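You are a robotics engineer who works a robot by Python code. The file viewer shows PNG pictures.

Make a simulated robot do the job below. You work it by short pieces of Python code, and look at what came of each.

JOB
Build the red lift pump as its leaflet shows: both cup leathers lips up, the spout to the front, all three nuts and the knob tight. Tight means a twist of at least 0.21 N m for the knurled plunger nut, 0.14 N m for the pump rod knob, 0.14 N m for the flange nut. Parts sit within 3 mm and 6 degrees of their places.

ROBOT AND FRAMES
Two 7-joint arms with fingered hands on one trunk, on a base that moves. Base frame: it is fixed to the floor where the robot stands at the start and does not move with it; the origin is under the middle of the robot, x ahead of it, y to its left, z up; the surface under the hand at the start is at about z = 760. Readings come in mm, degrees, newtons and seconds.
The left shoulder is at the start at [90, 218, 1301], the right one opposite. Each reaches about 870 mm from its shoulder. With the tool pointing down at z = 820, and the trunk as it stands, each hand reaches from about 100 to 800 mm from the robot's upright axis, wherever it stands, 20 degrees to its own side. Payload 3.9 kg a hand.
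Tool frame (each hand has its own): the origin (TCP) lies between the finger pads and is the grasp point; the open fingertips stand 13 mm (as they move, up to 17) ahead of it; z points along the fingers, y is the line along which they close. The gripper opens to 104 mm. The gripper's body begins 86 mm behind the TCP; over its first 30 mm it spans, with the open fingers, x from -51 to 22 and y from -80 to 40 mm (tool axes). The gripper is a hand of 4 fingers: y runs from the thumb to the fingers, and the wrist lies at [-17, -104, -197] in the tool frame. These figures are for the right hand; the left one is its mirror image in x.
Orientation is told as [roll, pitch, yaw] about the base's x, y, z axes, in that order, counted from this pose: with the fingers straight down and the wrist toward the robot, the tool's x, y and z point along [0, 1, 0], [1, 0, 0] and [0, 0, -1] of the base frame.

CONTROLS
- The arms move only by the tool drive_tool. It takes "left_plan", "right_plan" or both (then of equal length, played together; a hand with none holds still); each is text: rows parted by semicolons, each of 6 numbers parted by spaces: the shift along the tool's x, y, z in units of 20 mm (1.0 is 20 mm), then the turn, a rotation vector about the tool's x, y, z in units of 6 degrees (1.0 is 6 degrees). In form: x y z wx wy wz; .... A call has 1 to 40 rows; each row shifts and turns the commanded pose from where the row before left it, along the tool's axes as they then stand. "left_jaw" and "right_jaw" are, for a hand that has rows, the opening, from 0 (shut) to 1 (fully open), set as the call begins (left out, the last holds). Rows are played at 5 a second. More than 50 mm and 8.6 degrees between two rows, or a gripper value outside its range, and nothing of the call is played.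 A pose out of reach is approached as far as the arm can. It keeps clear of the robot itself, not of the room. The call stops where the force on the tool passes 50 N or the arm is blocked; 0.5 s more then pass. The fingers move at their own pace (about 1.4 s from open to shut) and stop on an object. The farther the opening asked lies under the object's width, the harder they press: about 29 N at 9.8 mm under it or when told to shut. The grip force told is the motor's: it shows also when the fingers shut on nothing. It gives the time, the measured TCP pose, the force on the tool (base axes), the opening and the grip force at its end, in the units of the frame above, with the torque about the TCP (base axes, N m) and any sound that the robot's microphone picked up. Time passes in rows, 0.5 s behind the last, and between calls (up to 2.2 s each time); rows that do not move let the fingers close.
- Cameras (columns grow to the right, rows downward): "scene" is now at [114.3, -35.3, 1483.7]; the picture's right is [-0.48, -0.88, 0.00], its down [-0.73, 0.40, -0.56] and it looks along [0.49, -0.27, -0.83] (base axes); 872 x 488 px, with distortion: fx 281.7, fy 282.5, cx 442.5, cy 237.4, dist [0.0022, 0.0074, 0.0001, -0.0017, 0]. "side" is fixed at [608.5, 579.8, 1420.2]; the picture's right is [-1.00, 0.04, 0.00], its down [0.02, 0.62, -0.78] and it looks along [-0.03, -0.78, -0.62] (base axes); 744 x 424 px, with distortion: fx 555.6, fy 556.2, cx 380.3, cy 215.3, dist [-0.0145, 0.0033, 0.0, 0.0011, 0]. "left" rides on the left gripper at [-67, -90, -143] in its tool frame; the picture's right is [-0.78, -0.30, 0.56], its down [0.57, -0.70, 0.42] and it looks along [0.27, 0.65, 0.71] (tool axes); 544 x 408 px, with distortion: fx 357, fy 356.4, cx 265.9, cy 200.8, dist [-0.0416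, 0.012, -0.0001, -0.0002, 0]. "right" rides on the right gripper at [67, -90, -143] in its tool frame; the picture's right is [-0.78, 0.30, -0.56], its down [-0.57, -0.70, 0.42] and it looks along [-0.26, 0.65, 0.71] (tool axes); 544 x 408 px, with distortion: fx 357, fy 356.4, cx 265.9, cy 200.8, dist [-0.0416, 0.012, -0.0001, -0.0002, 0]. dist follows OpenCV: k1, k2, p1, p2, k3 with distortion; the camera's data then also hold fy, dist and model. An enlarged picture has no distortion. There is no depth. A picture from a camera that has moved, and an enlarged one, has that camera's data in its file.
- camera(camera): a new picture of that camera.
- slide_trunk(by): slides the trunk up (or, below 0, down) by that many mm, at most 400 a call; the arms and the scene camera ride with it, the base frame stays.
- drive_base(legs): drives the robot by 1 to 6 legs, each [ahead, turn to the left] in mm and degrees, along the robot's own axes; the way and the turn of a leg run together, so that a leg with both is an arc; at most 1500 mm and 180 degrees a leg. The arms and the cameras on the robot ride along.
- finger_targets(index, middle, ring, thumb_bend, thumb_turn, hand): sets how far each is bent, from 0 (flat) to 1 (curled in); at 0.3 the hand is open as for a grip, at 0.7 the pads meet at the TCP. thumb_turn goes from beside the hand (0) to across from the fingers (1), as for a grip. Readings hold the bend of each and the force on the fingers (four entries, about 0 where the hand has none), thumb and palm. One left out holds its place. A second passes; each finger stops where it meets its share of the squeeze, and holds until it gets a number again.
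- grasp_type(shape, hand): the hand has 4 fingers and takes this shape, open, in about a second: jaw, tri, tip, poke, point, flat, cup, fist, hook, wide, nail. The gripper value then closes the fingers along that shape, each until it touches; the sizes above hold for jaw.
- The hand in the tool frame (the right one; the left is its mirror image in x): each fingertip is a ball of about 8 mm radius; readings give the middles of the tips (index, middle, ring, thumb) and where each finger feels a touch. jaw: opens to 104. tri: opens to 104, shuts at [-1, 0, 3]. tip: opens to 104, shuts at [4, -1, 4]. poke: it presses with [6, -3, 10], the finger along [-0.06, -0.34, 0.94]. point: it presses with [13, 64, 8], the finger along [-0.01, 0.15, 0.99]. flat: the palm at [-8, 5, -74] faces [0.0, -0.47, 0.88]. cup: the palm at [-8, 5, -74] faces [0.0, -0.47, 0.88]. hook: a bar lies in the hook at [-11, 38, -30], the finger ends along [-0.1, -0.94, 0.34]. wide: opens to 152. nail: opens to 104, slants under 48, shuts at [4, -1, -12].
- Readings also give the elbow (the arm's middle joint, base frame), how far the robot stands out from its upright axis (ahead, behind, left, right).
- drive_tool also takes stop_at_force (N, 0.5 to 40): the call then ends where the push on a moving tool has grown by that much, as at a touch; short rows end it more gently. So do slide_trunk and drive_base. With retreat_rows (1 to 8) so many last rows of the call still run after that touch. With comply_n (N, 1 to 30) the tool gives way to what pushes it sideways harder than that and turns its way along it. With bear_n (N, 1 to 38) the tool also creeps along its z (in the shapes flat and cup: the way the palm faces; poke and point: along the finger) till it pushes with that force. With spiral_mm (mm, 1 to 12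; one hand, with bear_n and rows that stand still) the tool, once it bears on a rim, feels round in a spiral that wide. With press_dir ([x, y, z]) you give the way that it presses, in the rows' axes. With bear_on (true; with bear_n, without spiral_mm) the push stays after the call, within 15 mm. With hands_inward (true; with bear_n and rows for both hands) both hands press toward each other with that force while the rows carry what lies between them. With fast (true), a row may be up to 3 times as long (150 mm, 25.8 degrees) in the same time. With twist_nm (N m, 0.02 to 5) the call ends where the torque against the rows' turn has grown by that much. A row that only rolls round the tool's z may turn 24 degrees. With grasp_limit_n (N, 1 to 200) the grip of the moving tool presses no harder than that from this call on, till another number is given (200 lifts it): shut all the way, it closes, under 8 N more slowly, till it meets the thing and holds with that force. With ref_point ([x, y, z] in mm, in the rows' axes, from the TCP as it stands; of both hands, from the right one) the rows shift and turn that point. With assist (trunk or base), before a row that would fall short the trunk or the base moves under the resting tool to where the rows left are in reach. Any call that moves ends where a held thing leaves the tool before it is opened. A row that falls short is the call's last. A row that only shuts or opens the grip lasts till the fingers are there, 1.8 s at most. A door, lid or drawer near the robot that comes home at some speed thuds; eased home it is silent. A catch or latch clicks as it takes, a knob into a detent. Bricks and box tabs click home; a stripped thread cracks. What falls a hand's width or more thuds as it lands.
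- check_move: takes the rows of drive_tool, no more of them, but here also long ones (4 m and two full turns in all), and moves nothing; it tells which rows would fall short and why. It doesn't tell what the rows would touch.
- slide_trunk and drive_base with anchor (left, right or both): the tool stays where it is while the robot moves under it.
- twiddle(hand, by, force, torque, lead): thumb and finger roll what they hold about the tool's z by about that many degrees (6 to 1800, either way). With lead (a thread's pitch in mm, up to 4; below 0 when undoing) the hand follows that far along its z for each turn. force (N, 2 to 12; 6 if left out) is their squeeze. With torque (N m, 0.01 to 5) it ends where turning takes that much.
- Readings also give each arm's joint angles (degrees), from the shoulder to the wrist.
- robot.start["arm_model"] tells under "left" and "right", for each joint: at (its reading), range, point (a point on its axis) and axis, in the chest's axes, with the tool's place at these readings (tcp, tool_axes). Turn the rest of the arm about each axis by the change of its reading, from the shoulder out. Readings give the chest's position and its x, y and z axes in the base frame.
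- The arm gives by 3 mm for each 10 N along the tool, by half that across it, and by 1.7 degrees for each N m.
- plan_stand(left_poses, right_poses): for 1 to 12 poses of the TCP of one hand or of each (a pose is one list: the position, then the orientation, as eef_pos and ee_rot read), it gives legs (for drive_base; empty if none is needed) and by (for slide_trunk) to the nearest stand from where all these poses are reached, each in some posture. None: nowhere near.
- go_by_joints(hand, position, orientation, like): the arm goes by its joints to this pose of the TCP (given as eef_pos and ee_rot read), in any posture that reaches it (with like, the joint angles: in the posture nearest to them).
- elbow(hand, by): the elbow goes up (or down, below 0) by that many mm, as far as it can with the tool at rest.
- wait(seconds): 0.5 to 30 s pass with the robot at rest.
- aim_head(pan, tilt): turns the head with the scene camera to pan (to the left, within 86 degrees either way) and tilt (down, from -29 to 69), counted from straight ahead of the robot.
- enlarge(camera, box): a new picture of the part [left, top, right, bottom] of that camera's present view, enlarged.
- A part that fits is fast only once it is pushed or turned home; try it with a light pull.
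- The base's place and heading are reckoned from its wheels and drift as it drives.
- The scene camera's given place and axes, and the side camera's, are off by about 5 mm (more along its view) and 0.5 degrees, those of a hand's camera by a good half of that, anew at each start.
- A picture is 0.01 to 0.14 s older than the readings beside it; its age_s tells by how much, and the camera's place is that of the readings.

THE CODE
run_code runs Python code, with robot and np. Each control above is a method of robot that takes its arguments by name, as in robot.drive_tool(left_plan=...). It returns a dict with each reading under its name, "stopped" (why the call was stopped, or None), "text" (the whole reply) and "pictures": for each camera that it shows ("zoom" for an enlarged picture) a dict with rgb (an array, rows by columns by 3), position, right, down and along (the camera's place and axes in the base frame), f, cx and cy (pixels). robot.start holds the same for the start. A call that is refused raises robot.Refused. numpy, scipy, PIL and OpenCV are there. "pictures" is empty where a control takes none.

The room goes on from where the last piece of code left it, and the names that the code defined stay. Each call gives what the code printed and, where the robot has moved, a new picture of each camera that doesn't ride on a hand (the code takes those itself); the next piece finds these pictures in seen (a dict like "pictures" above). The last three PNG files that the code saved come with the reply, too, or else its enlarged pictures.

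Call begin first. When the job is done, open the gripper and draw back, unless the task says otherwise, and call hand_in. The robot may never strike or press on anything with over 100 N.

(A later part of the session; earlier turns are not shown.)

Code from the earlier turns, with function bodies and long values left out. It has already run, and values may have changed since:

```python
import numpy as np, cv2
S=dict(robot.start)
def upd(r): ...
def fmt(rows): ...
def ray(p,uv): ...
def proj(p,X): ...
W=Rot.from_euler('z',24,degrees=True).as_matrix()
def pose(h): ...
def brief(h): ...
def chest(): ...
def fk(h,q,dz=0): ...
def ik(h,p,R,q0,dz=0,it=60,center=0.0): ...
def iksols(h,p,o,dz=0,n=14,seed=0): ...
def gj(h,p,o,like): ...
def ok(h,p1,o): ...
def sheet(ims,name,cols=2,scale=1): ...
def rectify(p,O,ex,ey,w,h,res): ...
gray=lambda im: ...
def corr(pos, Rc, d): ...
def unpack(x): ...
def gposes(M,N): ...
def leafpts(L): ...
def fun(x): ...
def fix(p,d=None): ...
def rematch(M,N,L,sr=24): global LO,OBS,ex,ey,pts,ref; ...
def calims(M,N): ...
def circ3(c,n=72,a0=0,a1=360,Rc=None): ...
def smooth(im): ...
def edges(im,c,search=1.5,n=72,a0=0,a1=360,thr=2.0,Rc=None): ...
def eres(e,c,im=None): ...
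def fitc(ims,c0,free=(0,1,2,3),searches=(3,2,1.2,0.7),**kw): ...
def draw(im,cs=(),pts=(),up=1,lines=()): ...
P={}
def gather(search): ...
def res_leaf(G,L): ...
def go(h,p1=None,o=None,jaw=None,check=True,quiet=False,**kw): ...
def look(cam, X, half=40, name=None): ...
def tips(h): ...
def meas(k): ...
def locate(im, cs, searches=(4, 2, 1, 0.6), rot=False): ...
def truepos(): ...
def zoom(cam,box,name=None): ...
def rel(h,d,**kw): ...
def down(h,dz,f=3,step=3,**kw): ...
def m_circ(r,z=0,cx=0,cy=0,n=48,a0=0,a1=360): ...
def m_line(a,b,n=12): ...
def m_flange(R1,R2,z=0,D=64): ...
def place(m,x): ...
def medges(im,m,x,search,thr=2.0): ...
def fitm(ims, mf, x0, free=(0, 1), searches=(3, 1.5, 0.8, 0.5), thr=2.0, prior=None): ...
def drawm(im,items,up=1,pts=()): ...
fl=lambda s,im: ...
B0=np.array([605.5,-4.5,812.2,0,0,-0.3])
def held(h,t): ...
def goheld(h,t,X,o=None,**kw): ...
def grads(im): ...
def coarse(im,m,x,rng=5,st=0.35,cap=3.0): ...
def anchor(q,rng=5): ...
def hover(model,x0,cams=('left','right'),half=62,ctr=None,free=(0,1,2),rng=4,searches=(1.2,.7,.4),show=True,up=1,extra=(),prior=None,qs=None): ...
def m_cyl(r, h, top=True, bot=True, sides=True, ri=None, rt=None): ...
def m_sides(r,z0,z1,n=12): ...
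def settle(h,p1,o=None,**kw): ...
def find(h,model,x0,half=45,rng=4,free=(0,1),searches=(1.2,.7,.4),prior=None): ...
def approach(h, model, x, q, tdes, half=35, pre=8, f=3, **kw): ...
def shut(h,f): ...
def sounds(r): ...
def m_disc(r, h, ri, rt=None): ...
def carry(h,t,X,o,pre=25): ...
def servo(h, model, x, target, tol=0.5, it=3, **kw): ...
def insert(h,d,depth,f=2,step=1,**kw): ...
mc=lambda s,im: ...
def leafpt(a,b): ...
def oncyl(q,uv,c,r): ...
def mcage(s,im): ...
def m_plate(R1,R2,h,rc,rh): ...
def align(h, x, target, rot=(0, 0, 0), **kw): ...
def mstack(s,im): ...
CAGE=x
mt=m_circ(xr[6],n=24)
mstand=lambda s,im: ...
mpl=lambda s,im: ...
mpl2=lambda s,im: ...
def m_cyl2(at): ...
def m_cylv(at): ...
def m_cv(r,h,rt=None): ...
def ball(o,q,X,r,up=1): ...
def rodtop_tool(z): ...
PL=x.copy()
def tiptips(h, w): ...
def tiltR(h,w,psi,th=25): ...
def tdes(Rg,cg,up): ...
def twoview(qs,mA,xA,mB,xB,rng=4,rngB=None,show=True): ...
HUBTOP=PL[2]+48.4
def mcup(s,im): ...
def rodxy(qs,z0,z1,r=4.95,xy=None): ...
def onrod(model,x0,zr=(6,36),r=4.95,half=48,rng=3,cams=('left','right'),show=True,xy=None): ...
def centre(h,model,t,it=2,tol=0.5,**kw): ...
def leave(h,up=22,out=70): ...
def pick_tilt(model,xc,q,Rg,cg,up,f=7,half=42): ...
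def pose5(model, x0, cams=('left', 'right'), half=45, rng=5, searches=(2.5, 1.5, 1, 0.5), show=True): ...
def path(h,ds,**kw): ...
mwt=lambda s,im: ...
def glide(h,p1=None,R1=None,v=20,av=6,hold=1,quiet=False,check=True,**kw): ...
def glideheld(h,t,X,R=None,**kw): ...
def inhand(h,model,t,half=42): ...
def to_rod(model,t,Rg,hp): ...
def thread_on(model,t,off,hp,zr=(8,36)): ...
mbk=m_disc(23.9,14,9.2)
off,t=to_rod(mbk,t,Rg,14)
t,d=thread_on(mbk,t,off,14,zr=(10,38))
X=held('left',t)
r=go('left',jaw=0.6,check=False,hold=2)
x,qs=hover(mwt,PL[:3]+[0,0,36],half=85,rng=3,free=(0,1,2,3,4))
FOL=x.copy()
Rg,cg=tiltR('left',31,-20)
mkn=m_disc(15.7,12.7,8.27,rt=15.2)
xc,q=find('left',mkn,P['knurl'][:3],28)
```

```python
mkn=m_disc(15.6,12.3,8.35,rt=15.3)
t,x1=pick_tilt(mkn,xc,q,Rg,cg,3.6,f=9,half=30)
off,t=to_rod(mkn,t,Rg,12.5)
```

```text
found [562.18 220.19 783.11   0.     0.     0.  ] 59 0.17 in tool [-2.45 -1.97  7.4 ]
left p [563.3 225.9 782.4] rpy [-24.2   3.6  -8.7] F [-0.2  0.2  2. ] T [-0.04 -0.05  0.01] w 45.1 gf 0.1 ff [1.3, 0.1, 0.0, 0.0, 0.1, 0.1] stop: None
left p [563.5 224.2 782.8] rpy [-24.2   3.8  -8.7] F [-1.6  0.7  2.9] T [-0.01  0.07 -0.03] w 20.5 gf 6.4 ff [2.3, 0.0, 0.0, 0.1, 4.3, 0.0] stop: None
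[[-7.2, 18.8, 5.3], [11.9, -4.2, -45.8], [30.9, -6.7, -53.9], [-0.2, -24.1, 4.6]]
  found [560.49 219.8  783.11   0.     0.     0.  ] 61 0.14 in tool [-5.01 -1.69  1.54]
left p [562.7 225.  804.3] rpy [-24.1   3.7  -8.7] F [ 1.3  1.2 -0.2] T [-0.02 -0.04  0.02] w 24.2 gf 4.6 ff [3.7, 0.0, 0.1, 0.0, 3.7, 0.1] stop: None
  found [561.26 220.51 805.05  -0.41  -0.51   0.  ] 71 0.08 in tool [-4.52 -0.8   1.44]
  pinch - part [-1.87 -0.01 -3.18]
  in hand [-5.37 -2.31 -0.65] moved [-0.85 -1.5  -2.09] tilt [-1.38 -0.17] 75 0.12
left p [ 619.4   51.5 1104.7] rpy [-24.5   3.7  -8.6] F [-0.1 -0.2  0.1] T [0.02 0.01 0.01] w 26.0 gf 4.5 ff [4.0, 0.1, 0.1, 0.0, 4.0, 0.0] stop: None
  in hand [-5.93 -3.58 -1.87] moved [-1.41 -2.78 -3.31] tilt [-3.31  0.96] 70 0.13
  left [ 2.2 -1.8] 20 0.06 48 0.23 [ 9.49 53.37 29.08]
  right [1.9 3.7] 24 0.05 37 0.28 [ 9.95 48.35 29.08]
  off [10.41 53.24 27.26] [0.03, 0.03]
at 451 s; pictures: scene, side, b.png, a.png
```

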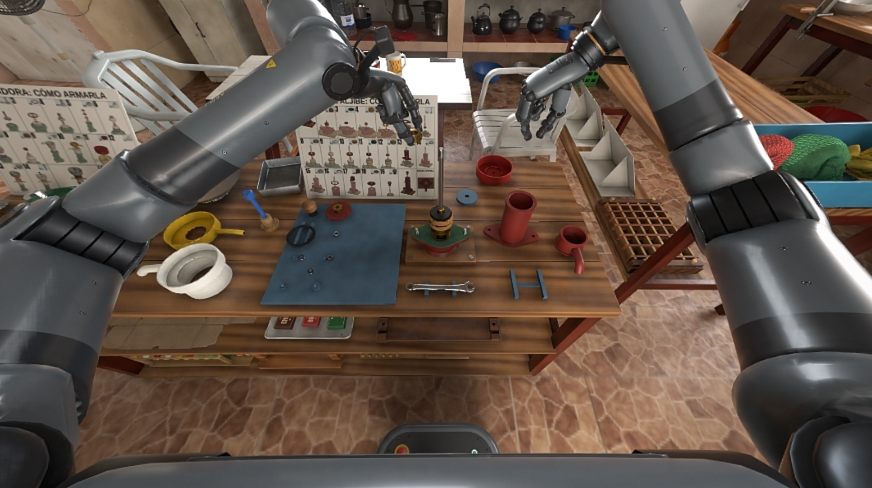

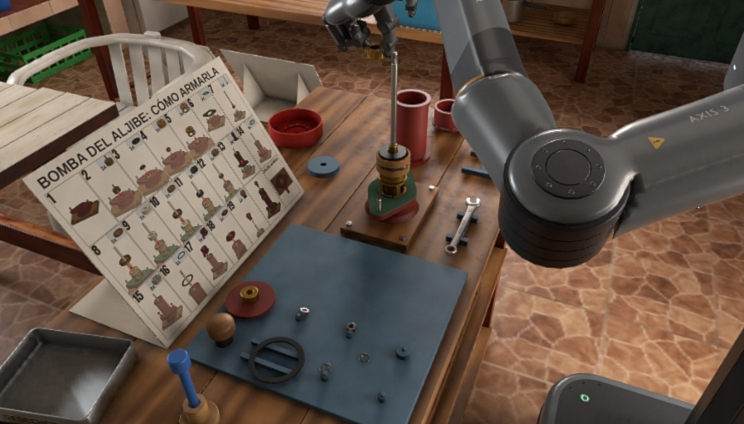

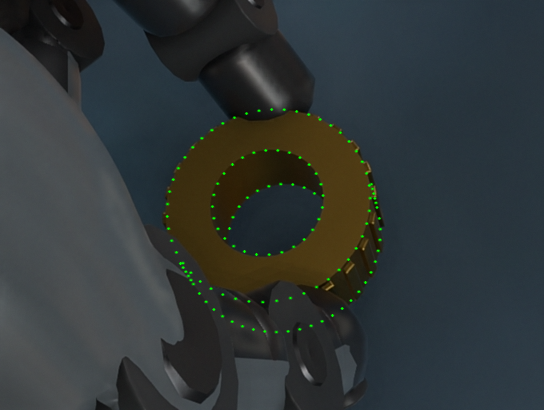

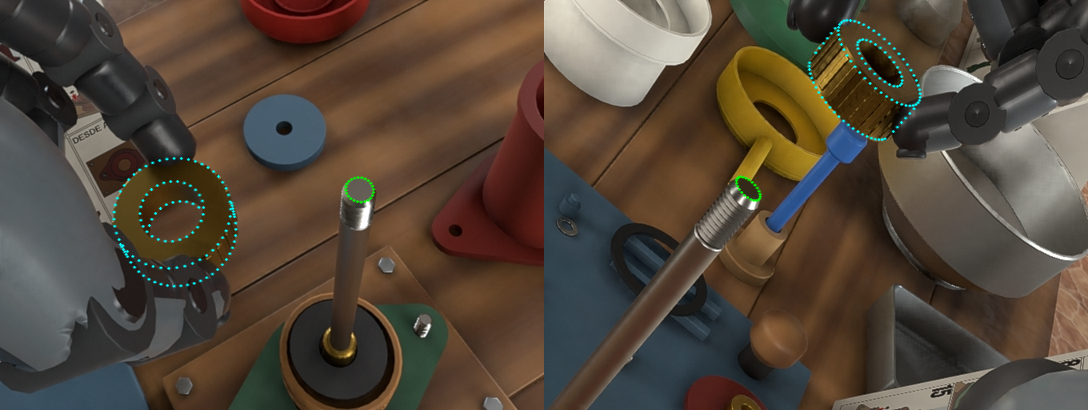

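```python
t=np.array([-5.0,-2.2,0.3])
def thread_on(model,t,off,hp,zr=(8,36),half=40):
    glide('left',pose('left')[0]+[-off[0],-off[1],0],v=14,hold=2,quiet=True)
    dz=insert('left',[0,0],off[2]+12,f=2,step=3)
    assert dz>off[2]+7
    p=pose('left')[0];glide('left',p+[0,0,HUBTOP+hp+7-held('left',t)[2]],v=14,hold=2)
    return centre('left',model,t,zr=zr,half=half)
d=thread_on(mkn,t,off,12.5,zr=(14,38),half=36)
qs=pose5(mkn,held('left',t),half=30,searches=(1.2,.8,.5),rng=4)
```

```text
left p [ 608.5   -1.7 1066.5] rpy [-24.4   3.6  -8.7] F [ 0.2 -0.1 -0.6] T [ 0.   -0.01  0.02] w 26.0 gf 4.0 ff [4.1, 0.1, 0.0, 0.0, 4.1, 0.0] stop: None
went 39.7
left p [608.4  -1.3 929.3] rpy [-24.6   3.6  -8.6] F [ 0.1  0.5 -0.3] T [ 0.02 -0.02 -0.03] w 26.0 gf 3.5 ff [3.9, 0.0, 0.0, 0.1, 3.9, 0.0] stop: None
  to axis [0.75 0.63] [(35, 0.23, 41, 0.03), (65, 0.12, 38, 0.02)]
  to axis [0.51 0.74] [(38, 0.2, 39, 0.04), (60, 0.16, 40, 0.02)]
  left [605.8   -4.61 931.54  -4.33   0.89   0.  ] 65 0.1
  right [607.17  -4.09 931.54  -2.81   1.67   0.  ] 61 0.17
at 460 s; pictures: scene, side, a.png
```

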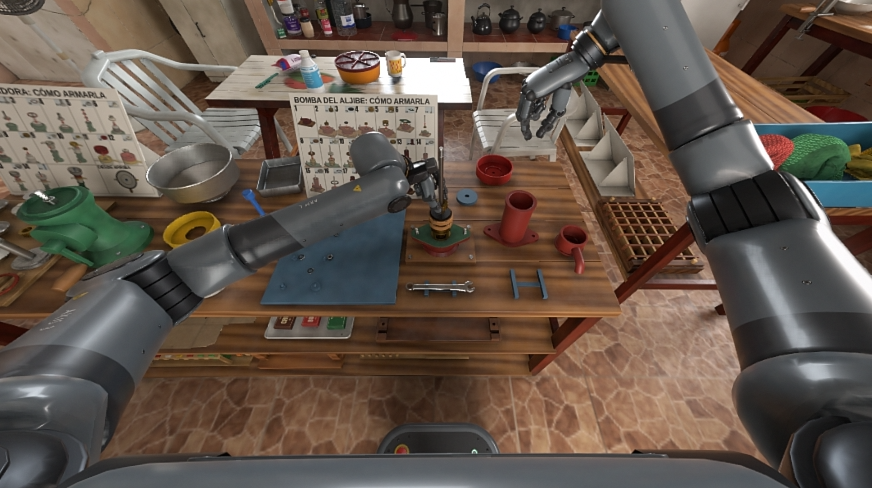

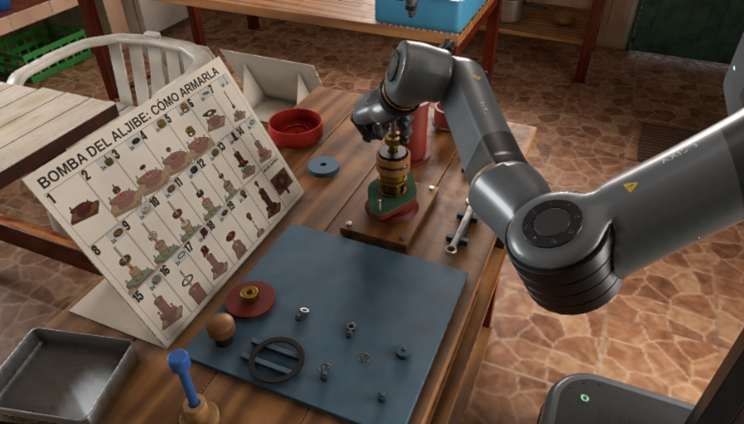

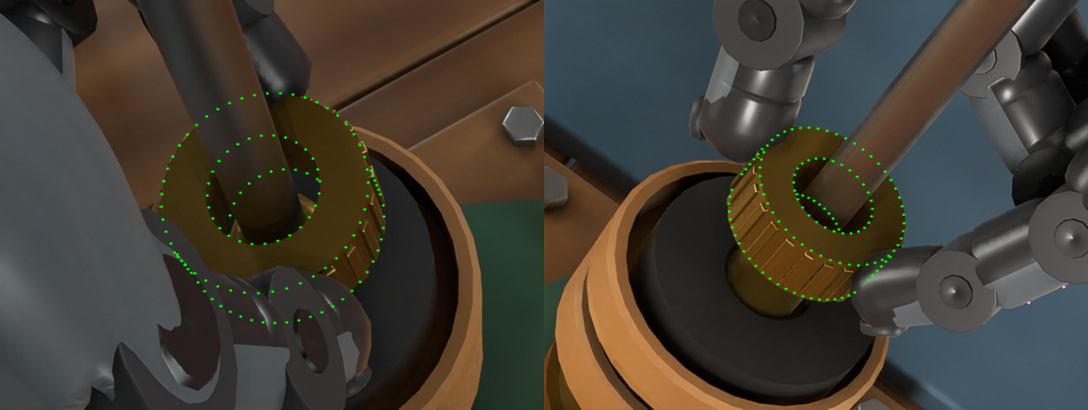

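```python
X=held('left',t);align('left',np.r_[X,-3.5,1.3,0],X+[0,0,-2])
qs=pose5(mkn,held('left',t),half=30,searches=(1.2,.8,.5),rng=3,show=False)
d=centre('left',mkn,t,zr=(14,38),half=36)
dz=insert('left',d,20,f=2.5,step=0.8);print(held('left',t)-PL[:3])
X=held('left',t);sheet([look('left',X,30)['rgb'],look('right',X,30)['rgb']],'a.png')
```

```text
left [607.28  -6.37 930.21  -0.67  -1.16   0.  ] 56 0.13
  right [607.71  -3.84 930.21   0.09  -2.83   0.  ] 56 0.18
  to axis [-0.32 -0.02] [(51, 0.14, 42, 0.02), (59, 0.17, 40, 0.03)]
  to axis [-0.52 -0.19] [(51, 0.15, 42, 0.03), (61, 0.18, 41, 0.03)]
left p [608.6  -0.9 916.1] rpy [-20.8   2.9  -8.5] F [-0.4  1.1  1.4] T [-0.   -0.02  0.02] w 26.6 gf 4.2 ff [4.5, 0.1, 0.1, 0.0, 4.4, 0.0] stop: stopped in row 21 (left hand): the force on the tool changed by as much as was asked; the commanded pose now lies on the row's line, as far along as the tool got
went 12.1
[ 0.34 -1.48 54.32]
at 466 s; pictures: scene, side, a.png
```

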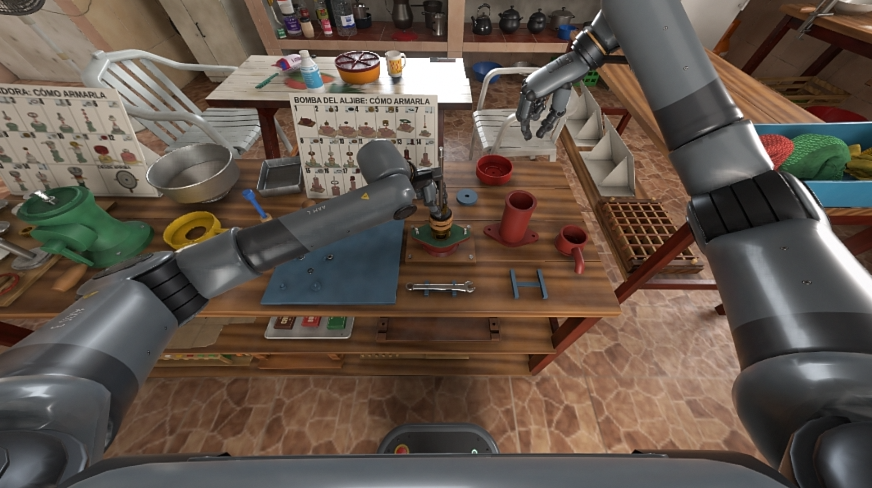

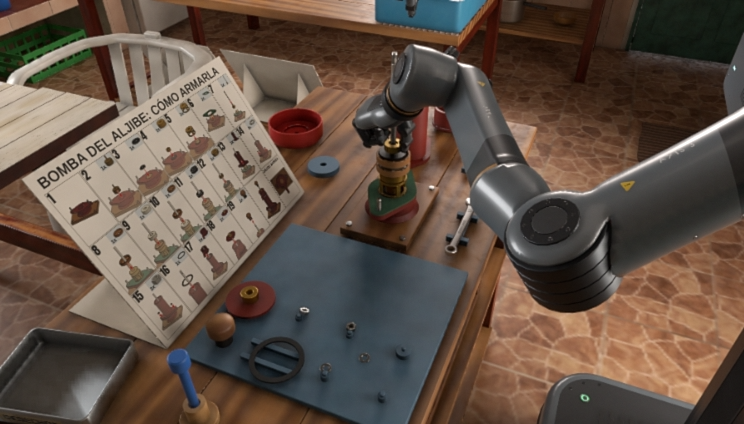

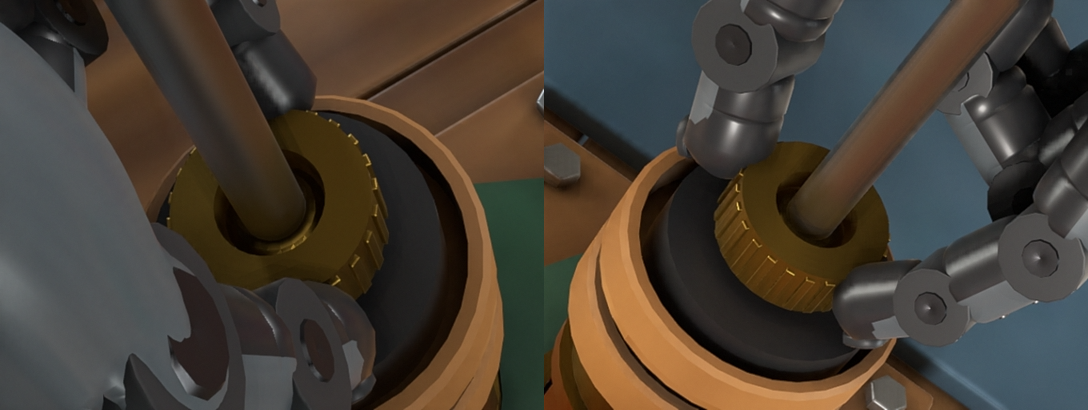

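```python
def turnrows(h,ang,dz=0,step=6):
    R=pose(h)[1];u=R.T@np.array([0,0,1.]);n=int(np.ceil(abs(ang)/step))
    return [np.r_[u*dz/n/20,u*ang/n/6]]*n
for a in(-100,130):
    print(a,robot.check_move(left_plan=fmt(turnrows('left',a,step=5)),ref_point=[float(v) for v in t])['text'].split('\n')[0][:330])
print(S['left_joint angles'])
def nutz(x0=None,show=False):
    # height of the knurled nut's top over the follower's top, in each hand camera
    out=[];zs=[]
    for c in('right',):
        q=look(c,FOL[:3]+[0,0,8],36)
        mf=lambda s,im: m_circ(24);a,n,m=fitm([q],mf,coarse(q,mf,FOL[:3],4),searches=(1,.5));q['position']=q['position']+FOL[:3]-a[:3]
        best=None;mkn.at=FOL[:3]
        b,n2,m2=fitm([q],mkn,coarse(q,mkn,FOL[:3]+[0,0,15],6,0.25),searches=(1,.5))
        o,v=ray(q,proj(q,b[:3]));s=((FOL[:2]-o[:2])@v[:2])/(v[:2]@v[:2]);z=o[2]+s*v[2]-FOL[2];zs.append(z);out.append(drawm(q,[(mf,FOL[:3]),(mkn,b)]))
        print('  nut top over follower %.2f'%z,n,m,n2,m2,'follower seen at',(a[:2]-FOL[:2]).round(1))
    if show: sheet(out,'a.png')
    return zs[0]
nutz(show=True)
```

```text
-100 left hand would fall short: row 19, 20 (row 19: the arm is stretched; short by 1.0 mm and 4.0 degrees; no clear posture reaches the last pose from here; it does with the base 100.0 mm ahead and 0.0 to the left; it does with the tool turned by [0.0, -29.0, -9.0] degrees about the base axes; with assist the robot looks for a place
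130 left hand would fall short: row 22, 23, 24, 25, 26 (row 22: joint 6, 7 at its end (1 is at the shoulder); short by 1.0 mm and 5.0 degrees; another posture of the arm reaches the last pose; with assist the robot looks for a place from which the rows are in reach)
[46.5, 40.4, -56.3, 102.7, 40.9, -58.7, 66.7]
  nut top over follower 20.58 24 0.07 42 0.24 follower seen at [ 1.8 -2.1]
at 466 s; pictures: scene, side, a.png
```

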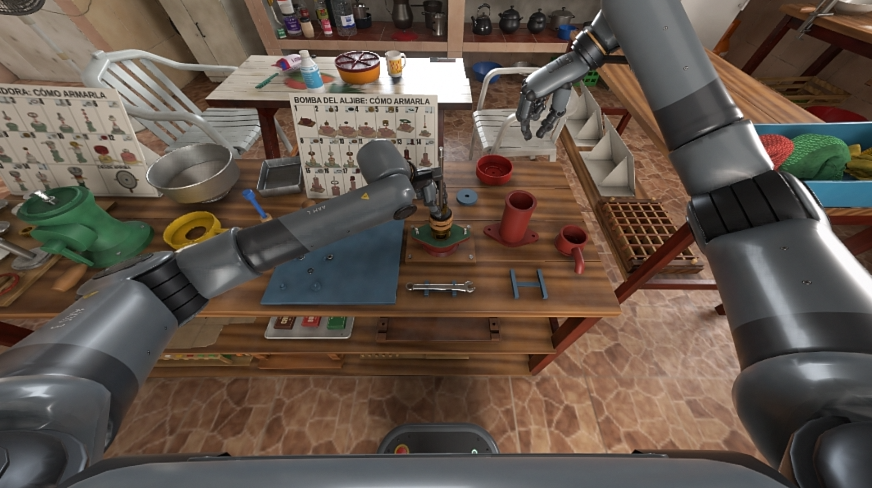

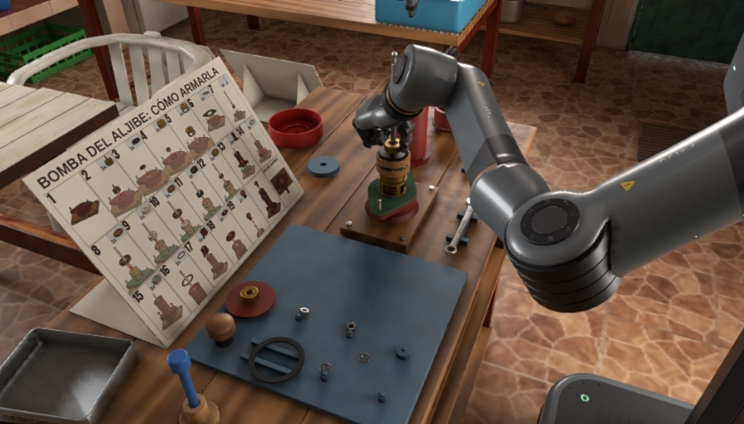

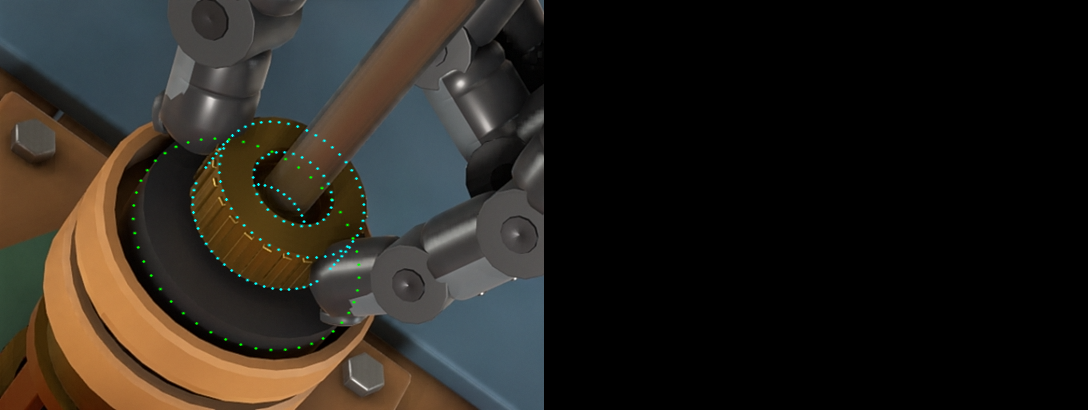

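```python
def nutz(show=False):
    c2=np.r_[FOL[:2],PL[2]+32.0];q=look('right',FOL[:3]+[0,0,8],36)
    def mf(s,im):
        v=im['position']-c2;a=np.degrees(np.arctan2(v[1],v[0]))
        return np.vstack([m_circ(26.7,n=30,a0=a-100,a1=a+100),m_circ(30.3,-12.2,n=24,a0=a-70,a1=a+70),m_circ(29.3,0,n=24,a0=a-70,a1=a+70)])
    a,n,m=fitm([q],mf,coarse(q,mf,c2,5,0.25),searches=(.8,.4));q['position']=q['position']+c2-a[:3];mkn.at=FOL[:3]
    b,n2,m2=fitm([q],mkn,coarse(q,mkn,FOL[:3]+[0,0,15],6,0.25),searches=(1,.5))
    o,v=ray(q,proj(q,b[:3]));s=((FOL[:2]-o[:2])@v[:2])/(v[:2]@v[:2]);z=o[2]+s*v[2]-FOL[2]
    print('  nut top over follower %.2f'%z,n,m,n2,m2,'cup seen at',(a[:2]-FOL[:2]).round(1))
    nutz.img=drawm(q,[(mf,c2),(mkn,b)]);nutz.raw=q['rgb'];return z
def turn(h,ref,ang,dz=0,step=6,hold=2,**kw):
    r=upd(robot.drive_tool(**{h+'_plan':fmt(turnrows(h,ang,dz,step)+[np.zeros(6)]*hold)},ref_point=[float(v) for v in ref],**kw));brief(h);sounds(r);return r
nutz();a0=nutz.raw
go('left',jaw=0.0,check=False,grasp_limit_n=10,hold=2)
dn=pose('left')[1].T@np.array([0,0,-1.])
r=turn('left',t,-60,step=5,bear_n=2,press_dir=[float(v) for v in dn],twist_nm=0.15);print(held('left',t)-PL[:3])
nutz();sheet([a0,nutz.raw,look('left',held('left',t),36)['rgb']],'a.png',cols=3,scale=0.85)
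```

```text
nut top over follower 17.08 65 0.09 46 0.23 cup seen at [1.  1.1]
left p [608.3  -0.8 916.1] rpy [-20.9   2.9  -8.5] F [2.  0.4 0.4] T [0.01 0.01 0.03] w 26.9 gf 4.7 ff [5.5, 0.1, 0.0, 0.0, 4.0, 0.0] stop: None
left p [611.6  -5.1 915.1] rpy [-21.    2.9 -68.7] F [-0.   0.8  1.3] T [0.02 0.05 0.03] w 24.5 gf 4.5 ff [4.3, 0.0, 0.1, 0.1, 5.1, 0.0] stop: None
[ 1.   -1.03 53.34]
  nut top over follower 17.50 69 0.1 43 0.22 cup seen at [0.6 0.8]
at 470 s; pictures: scene, side, a.png
```

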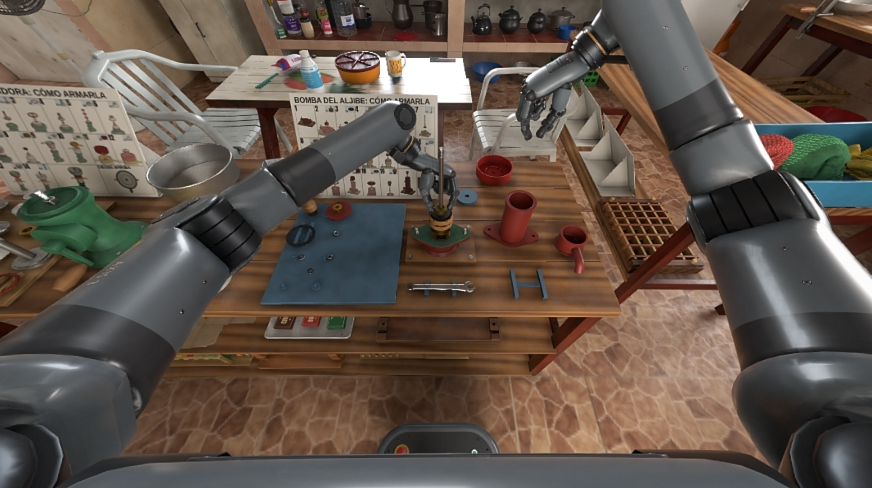

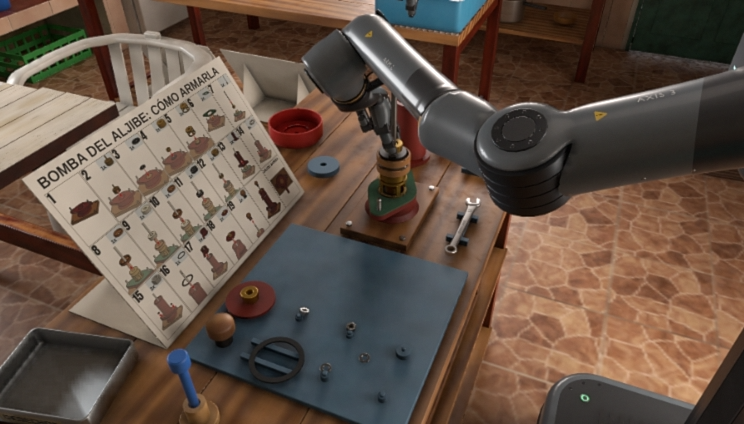

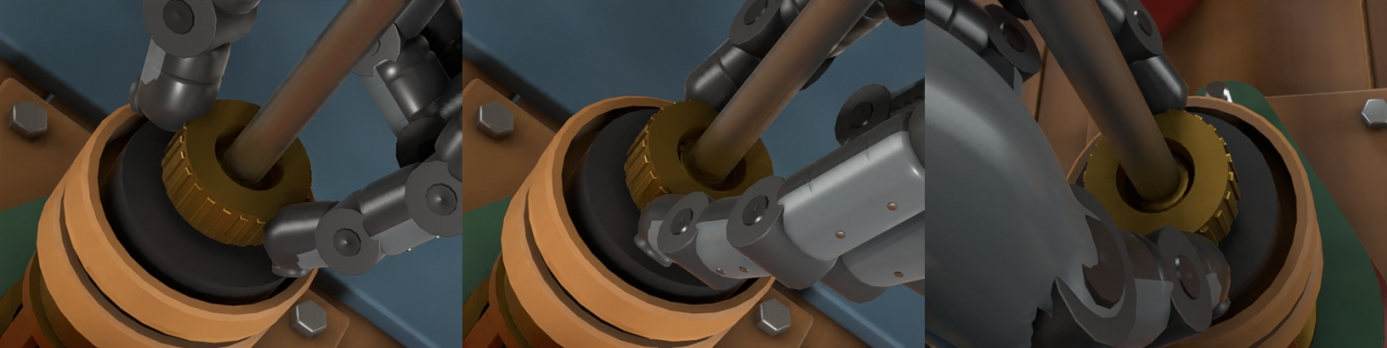

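```python
AX=np.array([606.4,-5.0])   # the rod's axis as the left hand's readings have it
def psi_of(h,w):
    i,t_=tiptips(h,w);e=pose(h)[1]@(i-t_);return np.degrees(np.arctan2(e[1],e[0]))
def swing(psi,z,jaw=None):
    # free swing of the open left hand about the rod
    Rg,cg=tiltR('left',31,psi);cg=cg+Rg.T@np.array([0,0,0])
    a=psi-psi_of('left',31)
    if abs(a)>8: upd(robot.drive_tool(left_plan=fmt(turnrows('left',a,step=8)),ref_point=[float(v) for v in cg]))
    goheld('left',cg,np.r_[AX,z],Rg,check=False,quiet=True,hold=1,step=3,astep=3);return cg
def nutrel(z):
    # where the nut is against the pinch line, from the left camera and the rod's sides
    q=look('left',np.r_[AX,z+4],32);mkn.at=np.r_[AX,z]
    x,n,m=fitm([q],mkn,coarse(q,mkn,np.r_[AX,z+3.5],4,0.25),searches=(1,.5))
    Rg,cg=tiltR('left',31,0);return x[:2]-(q['tcp']+q['R']@cg)[:2],n,q
def stroke(z,a0=40,a1=-80,f=10,twist=0.15,bear=2):
    cg=swing(a0,z);d,n,q=nutrel(z);print('  nut from pinch',d,n)
    if n>25 and np.linalg.norm(d)>0.9: rel('left',[d[0],d[1],0],quiet=True)
    go('left',jaw=0.0,check=False,grasp_limit_n=f,hold=1,quiet=True)
    T=np.array(S['left_fingertips'])[[0,3]].mean(0);dn=pose('left')[1].T@np.array([0,0,-1.])
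    kw=dict(bear_n=bear,press_dir=[float(v) for v in dn]) if bear else {}
    r=turn('left',T,a1-a0,step=5,twist_nm=twist,**kw);print('  psi',round(psi_of('left',31)),'pinch z',held('left',T)[2]-FOL[2])
    return r
def unpinch(): go('left',jaw=0.42,check=False,hold=1,quiet=True)
unpinch();z=FOL[2]+17.2-3.5
swing(-20,z);nutz();a0=nutz.raw
for k in range(2):
    stroke(z);unpinch();swing(-20,z);z=FOL[2]+nutz()-3.5
sheet([a0,nutz.raw],'a.png')
```

```text
nut top over follower 16.86 68 0.09 48 0.21 cup seen at [0.6 0.8]
  nut from pinch [ 0.4  -0.05] 64
left p [611.3  -7.4 915.1] rpy [-23.8   3.9 -69. ] F [0.6 0.3 1.4] T [-0.02  0.05  0.01] w 25.0 gf 6.4 ff [4.3, 0.0, 0.0, 0.0, 5.2, 0.0] stop: None
  psi -80 pinch z 14.426515633426561
  nut top over follower 16.45 66 0.09 49 0.21 cup seen at [ 0.3 -0.9]
  nut from pinch [ 0.6  -3.21] 57
left p [609.7  -7.  912.2] rpy [-24.2   3.8 -68.9] F [-0.7  0.1  0.9] T [0.01 0.01 0.03] w 21.8 gf 9.7 ff [10.2, 0.0, 0.0, 0.0, 10.2, 0.0] stop: None
  psi -80 pinch z 10.712005247915613
  nut top over follower 15.97 65 0.09 51 0.2 cup seen at [ 0.5 -0.9]
at 503 s; pictures: scene, side, a.png
```

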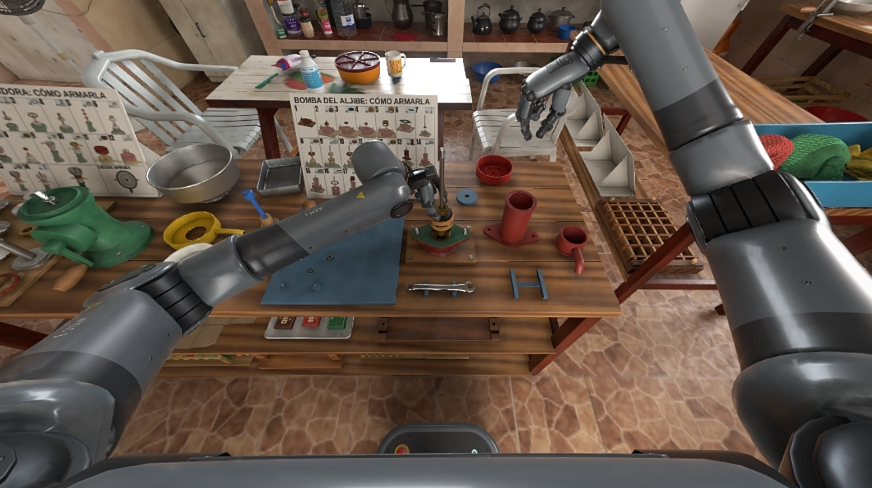

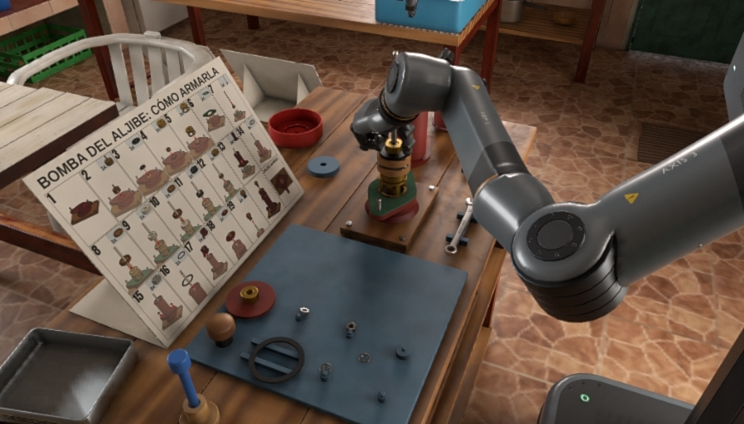

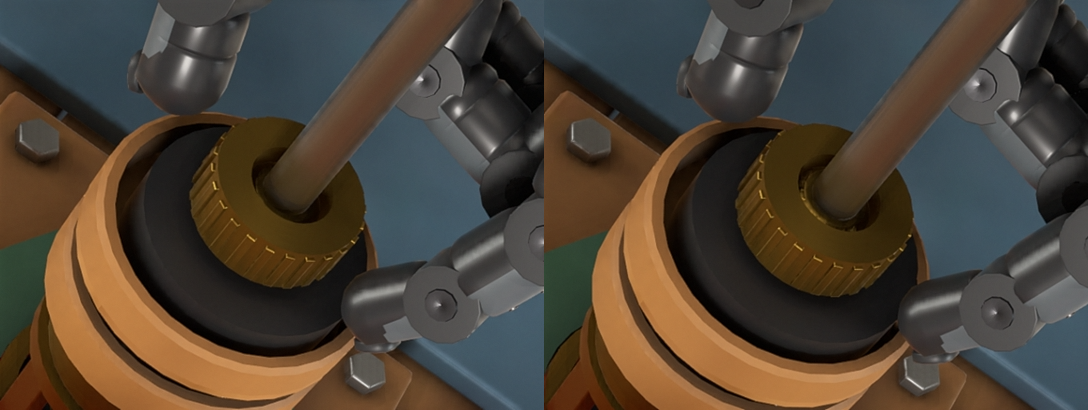

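```python
def stroke(z,a0=40,a1=-80,f=10,twist=0.15,bear=1.5):
    cg=swing(a0,z);d,n,q=nutrel(z);print('  nut from pinch',d,n,end=' ')
    if n>25 and np.linalg.norm(d)>1.0:
        rel('left',[d[0]*.8,d[1]*.8,0],quiet=True);d,n,q=nutrel(z);print('then',d,n,end='')
    print()
    go('left',jaw=0.0,check=False,grasp_limit_n=f,hold=1,quiet=True)
    T=np.array(S['left_fingertips'])[[0,3]].mean(0);dn=pose('left')[1].T@np.array([0,0,-1.])
    kw=dict(bear_n=bear,press_dir=[float(v) for v in dn]) if bear else {}
    r=turn('left',T,a1-a0,step=5,twist_nm=twist,**kw);print('  psi',round(psi_of('left',31)),'pinch z',round(held('left',T)[2]-FOL[2],1))
    return r
for k in range(7):
    r=stroke(max(z,FOL[2]+10),bear=0);unpinch();swing(-20,max(z,FOL[2]+10.5));nz=nutz();z=FOL[2]+nz-3.5
    if r['stopped'] or nz<12.9: break
sheet([nutz.img,nutz.raw],'a.png')
```

```text
nut from pinch [-0.68 -2.43] 64 then [ 0.36 -0.22] 63
left p [610.5  -7.  912.5] rpy [-23.8   4.2 -68.8] F [ 0.4 -0.7 -0.3] T [ 0.   -0.01  0.01] w 23.9 gf 9.6 ff [9.8, 0.0, 0.0, 0.1, 9.8, 0.0] stop: None
  psi -80 pinch z 11.6
  nut top over follower 15.58 63 0.09 57 0.2 cup seen at [ 0.8 -1.7]
  nut from pinch [ 1.59 -1.64] 56 then [ 0.36 -0.94] 51
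left p [610.3  -9.9 913.5] rpy [-24.3   4.  -69.1] F [1.7 1.5 0.2] T [0.01 0.   0.01] w 22.0 gf 9.7 ff [10.1, 0.1, 0.0, 0.1, 11.1, 0.0] stop: None
  psi -80 pinch z 12.0
  nut top over follower 15.03 61 0.1 47 0.23 cup seen at [ 1.2 -1.7]
  nut from pinch [ 1.55 -4.23] 68 then [0.69 0.13] 68
left p [611.1  -7.6 911.1] rpy [-24.    3.6 -68.9] F [-0.4 -0.6  0.8] T [-0.   -0.02  0.06] w 17.4 gf 10.1 ff [10.4, 0.0, 0.0, 0.1, 9.9, 0.1] stop: None
  psi -80 pinch z 10.3
  nut top over follower 14.42 58 0.09 50 0.22 cup seen at [ 1.7 -1.4]
  nut from pinch [ 0.35 -2.68] 54 then [-0.03 -1.19] 59
left p [608.4  -8.4 911.7] rpy [-24.4   3.7 -68.8] F [ 0.6 -0.4  1.1] T [0.   0.   0.01] w 19.1 gf 9.9 ff [9.3, 0.0, 0.0, 0.0, 8.8, 0.0] stop: None
  psi -80 pinch z 11.1
  nut top over follower 13.83 66 0.1 56 0.19 cup seen at [ 0.2 -0.3]
  nut from pinch [-0.16 -2.73] 55 then [-0.6  -0.62] 58
left p [606.7  -9.2 912.8] rpy [-24.8   3.9 -69.1] F [-5.1  0.4  5.9] T [-0.07  0.18  0.07] w 6.7 gf 10.5 ff [6.9, 4.3, 0.0, 0.1, 8.1, 0.6] stop: None
  psi -80 pinch z 12.4
  nut top over follower 14.06 58 0.09 59 0.18 cup seen at [4.5 2. ]
  nut from pinch [4.15 0.39] 60 then [ 1.25 -0.02] 61
left p [613.7  -4.3 911.8] rpy [-24.2   4.4 -68.7] F [ 0.9 -0.3 -0.5] T [-0.01 -0.    0.02] w 24.6 gf 4.4 ff [4.2, 0.0, 0.0, 0.0, 3.7, 0.0] stop: None
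  psi -80 pinch z 11.8
  nut top over follower 13.63 60 0.09 54 0.22 cup seen at [3.4 0.5]
  nut from pinch [ 3.99 -1.9 ] 64 then [ 0.42 -0.27] 60
left p [613.7  -7.  911. ] rpy [-23.7   3.8 -68.9] F [ 0.8 -1.6 -0.1] T [0.   0.02 0.01] w 15.0 gf 10.1 ff [10.2, 0.0, 0.0, 0.1, 9.2, 0.1] stop: None
  psi -80 pinch z 9.9
  nut top over follower 13.02 55 0.09 57 0.2 cup seen at [ 1.8 -0.2]
at 607 s; pictures: scene, side, a.png
```

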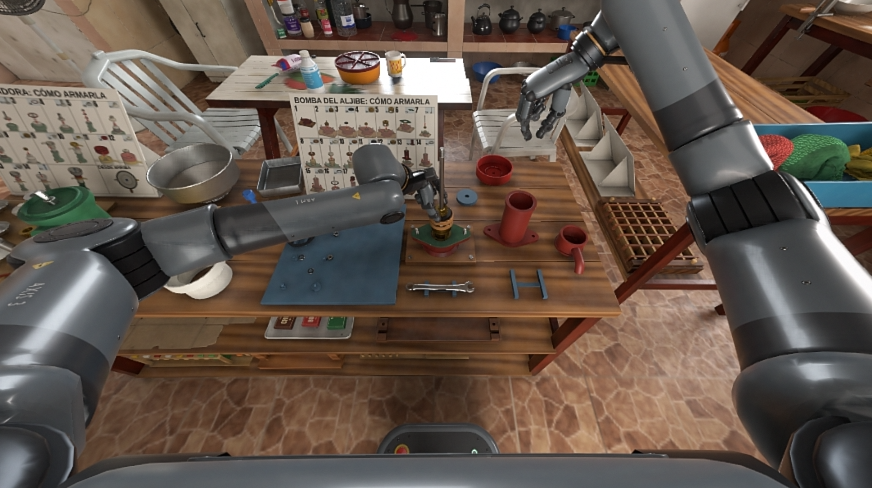

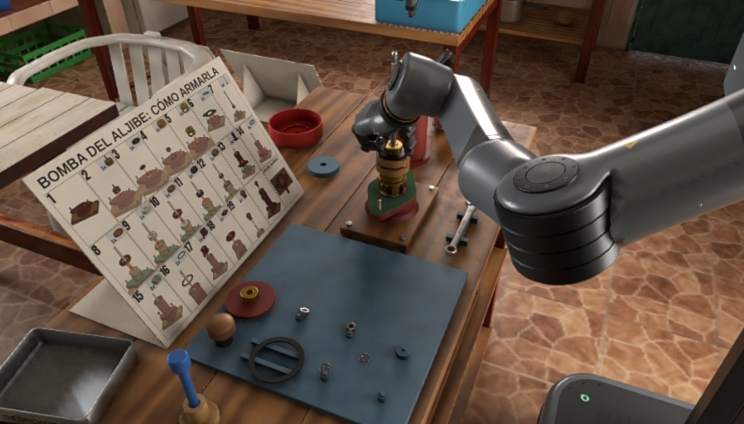

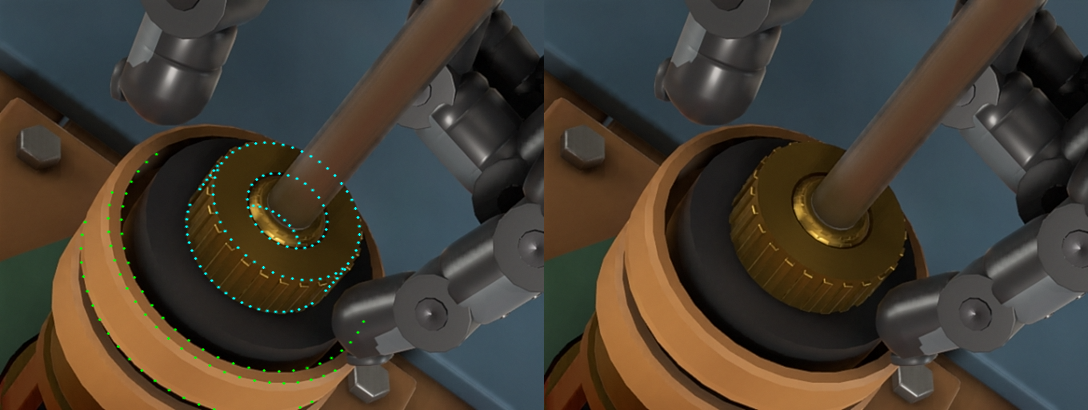

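```python
print(S['left_joint angles'],W@S['left_elbow'])
leave('left',up=18,out=60)
mcup.at=FOL[:3]
def mcup2(s,im):
    v=im['position']-FOL[:3];a=np.degrees(np.arctan2(v[1],v[0]))
    return np.vstack([m_circ(26.7,n=40,a0=a-120,a1=a+120),m_circ(30.3,-12.2,n=24,a0=a-70,a1=a+70),m_circ(30.3,-31.4,n=24,a0=a-70,a1=a+70)])
x,qs=hover(mcup2,np.r_[FOL[:2],PL[2]+32],half=80,rng=4,show=False)
def mcagefoot(s,im):
    v=im['position']-B0[:3];a=np.degrees(np.arctan2(v[1],v[0]))
    return np.vstack([m_circ(25.8,-4.3,n=20,a0=a-70,a1=a+70),m_circ(25.8,-29.3,n=30,a0=a-80,a1=a+80)])
x2,qs=hover(mcagefoot,CAGE,qs=qs,rng=2,free=(0,1),show=False)
sheet([drawm(q,[(mcup2,x),(mcagefoot,x2)]) for q in qs],'a.png')
sheet([look('right',B0[:3]+[0,0,25],45)['rgb'],look('left',B0[:3]+[0,0,25],45)['rgb']],'b.png')
```

```text
[55.8, 48.5, -69.2, 103.8, 47.2, -47.0, 75.7] [ 309.39  382.95 1125.7 ]
  left anch (array([-2.2,  1.7, -0.1]), 85, 0.12) off [-1.03 -0.8  83.18] 64 0.07
  right anch (array([-2.9,  0.4, -1.8]), 84, 0.09) off [-1.07 -1.12 83.18] 66 0.08
  ray miss [0.06, 0.06]  joint off [-0.98 -0.89 82.88] [0. 0. 0.] 124 0.07
  left anch (array([-2.2,  1.7, -0.1]), 85, 0.12) off [-0.93  0.81 33.56] 23 0.16
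  right anch (array([-2.9,  0.4, -1.8]), 84, 0.09) off [ 0.16 -2.03 33.56] 41 0.08
  joint off [-0.53 -1.81 33.56] [0. 0. 0.] 32 0.23
at 610 s; pictures: scene, side, a.png, b.png
```

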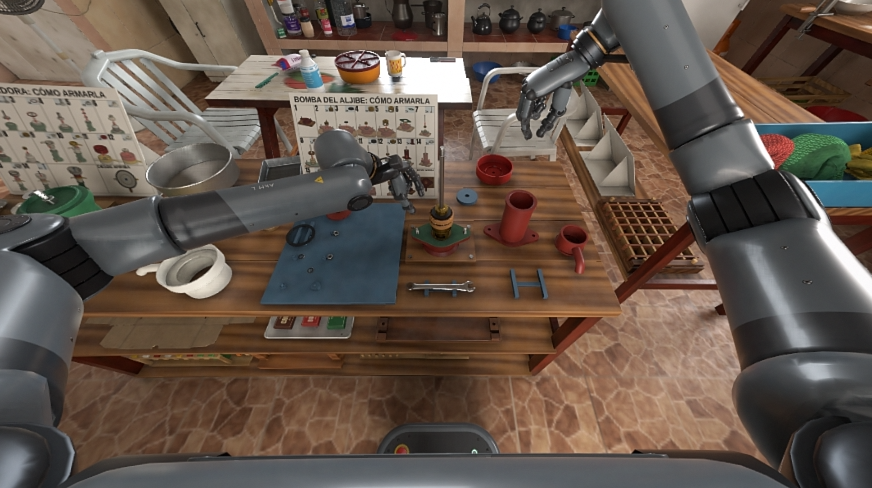

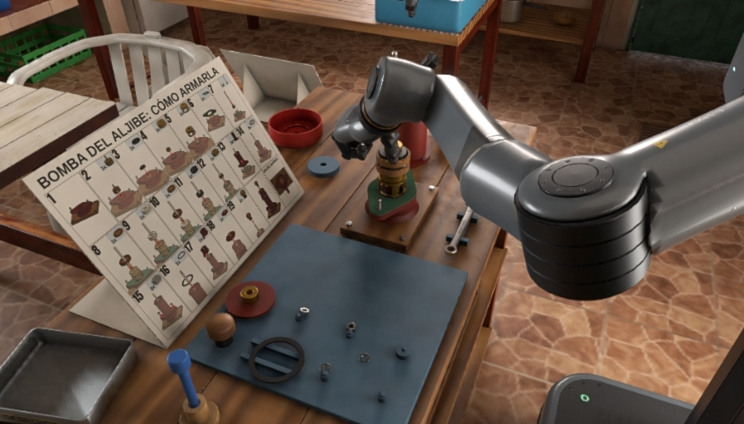

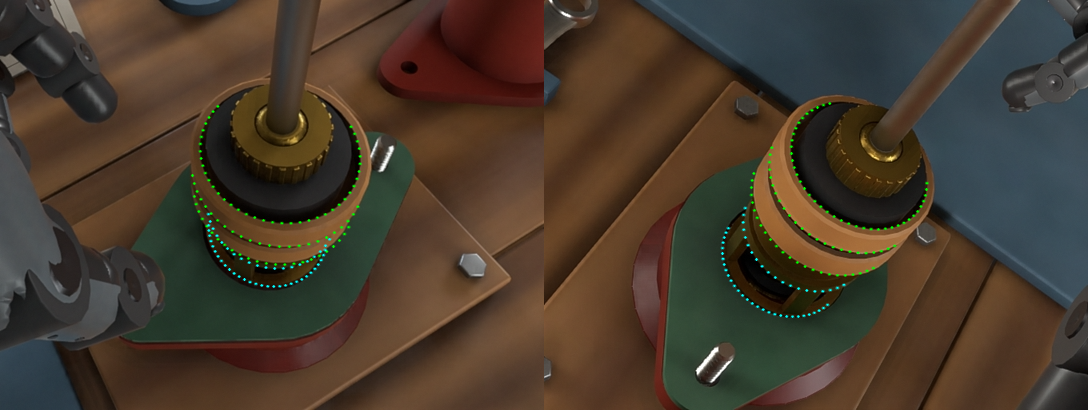

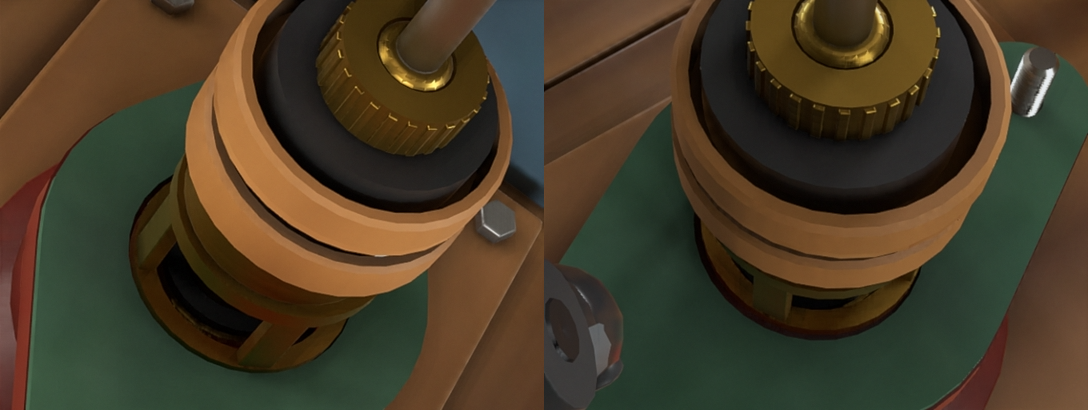

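```python
PLxy=x[:2].copy();ROD=np.r_[PLxy,1081.]
go('right',[640,-150,1130],[0,0,75],quiet=True,jaw=0.25);settle('right',[606,-8,1125],[0,0,60]);print(S['right_joint angles'])
xr,q=find('right',mt,ROD,25,rng=6)
d=q['R']@(q['t']-np.array([3.6,0,10]));rel('right',d,step=6,hold=1)
xr,q=find('right',mt,xr[:6],25,rng=3)
qc=look('scene',ROD,25);print('scene',fitm([qc],mt,coarse(qc,mt,ROD,4),searches=(1,.6)))
print('rod top vs foot',xr[:2]-PLxy)
sheet([drawm(q,[(mt,xr)]),qc['rgb'][40:450,160:704]],'a.png')
```

```text
right p [ 606.8   -7.2 1125.8] rpy [-0.4  0.2 59.8] F [-1.  -0.1  0.5] T [-0.02 -0.01  0.01] w 25.7 gf 0.1 ff [0.0, 0.0, 0.0, 0.0, 0.0, 0.1] stop: None
[64.0, 35.3, -32.8, 97.9, 72.4, -85.5, 1.6]
  found [ 606.61   -5.92 1081.      0.      0.      0.  ] 22 0.05 in tool [ 0.97 -0.04 44.92]
right p [ 608.7   -8.6 1092. ] rpy [-0.4  0.2 59.8] F [ 0.9 -0.9 -0.3] T [ 0.01 -0.02 -0.02] w 25.7 gf 0.1 ff [0.0, 0.1, 0.1, 0.1, 0.0, 0.1] stop: None
  found [ 606.55   -6.81 1081.      0.      0.      0.  ] 21 0.03 in tool [ 3.29  0.95 10.15]
scene (array([ 604.62,   -6.05, 1081.  ,    0.  ,    0.  ,    0.  ]), 22, 0.04)
rod top vs foot [ 2.03 -1.42]
at 614 s; pictures: scene, side, a.png
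```

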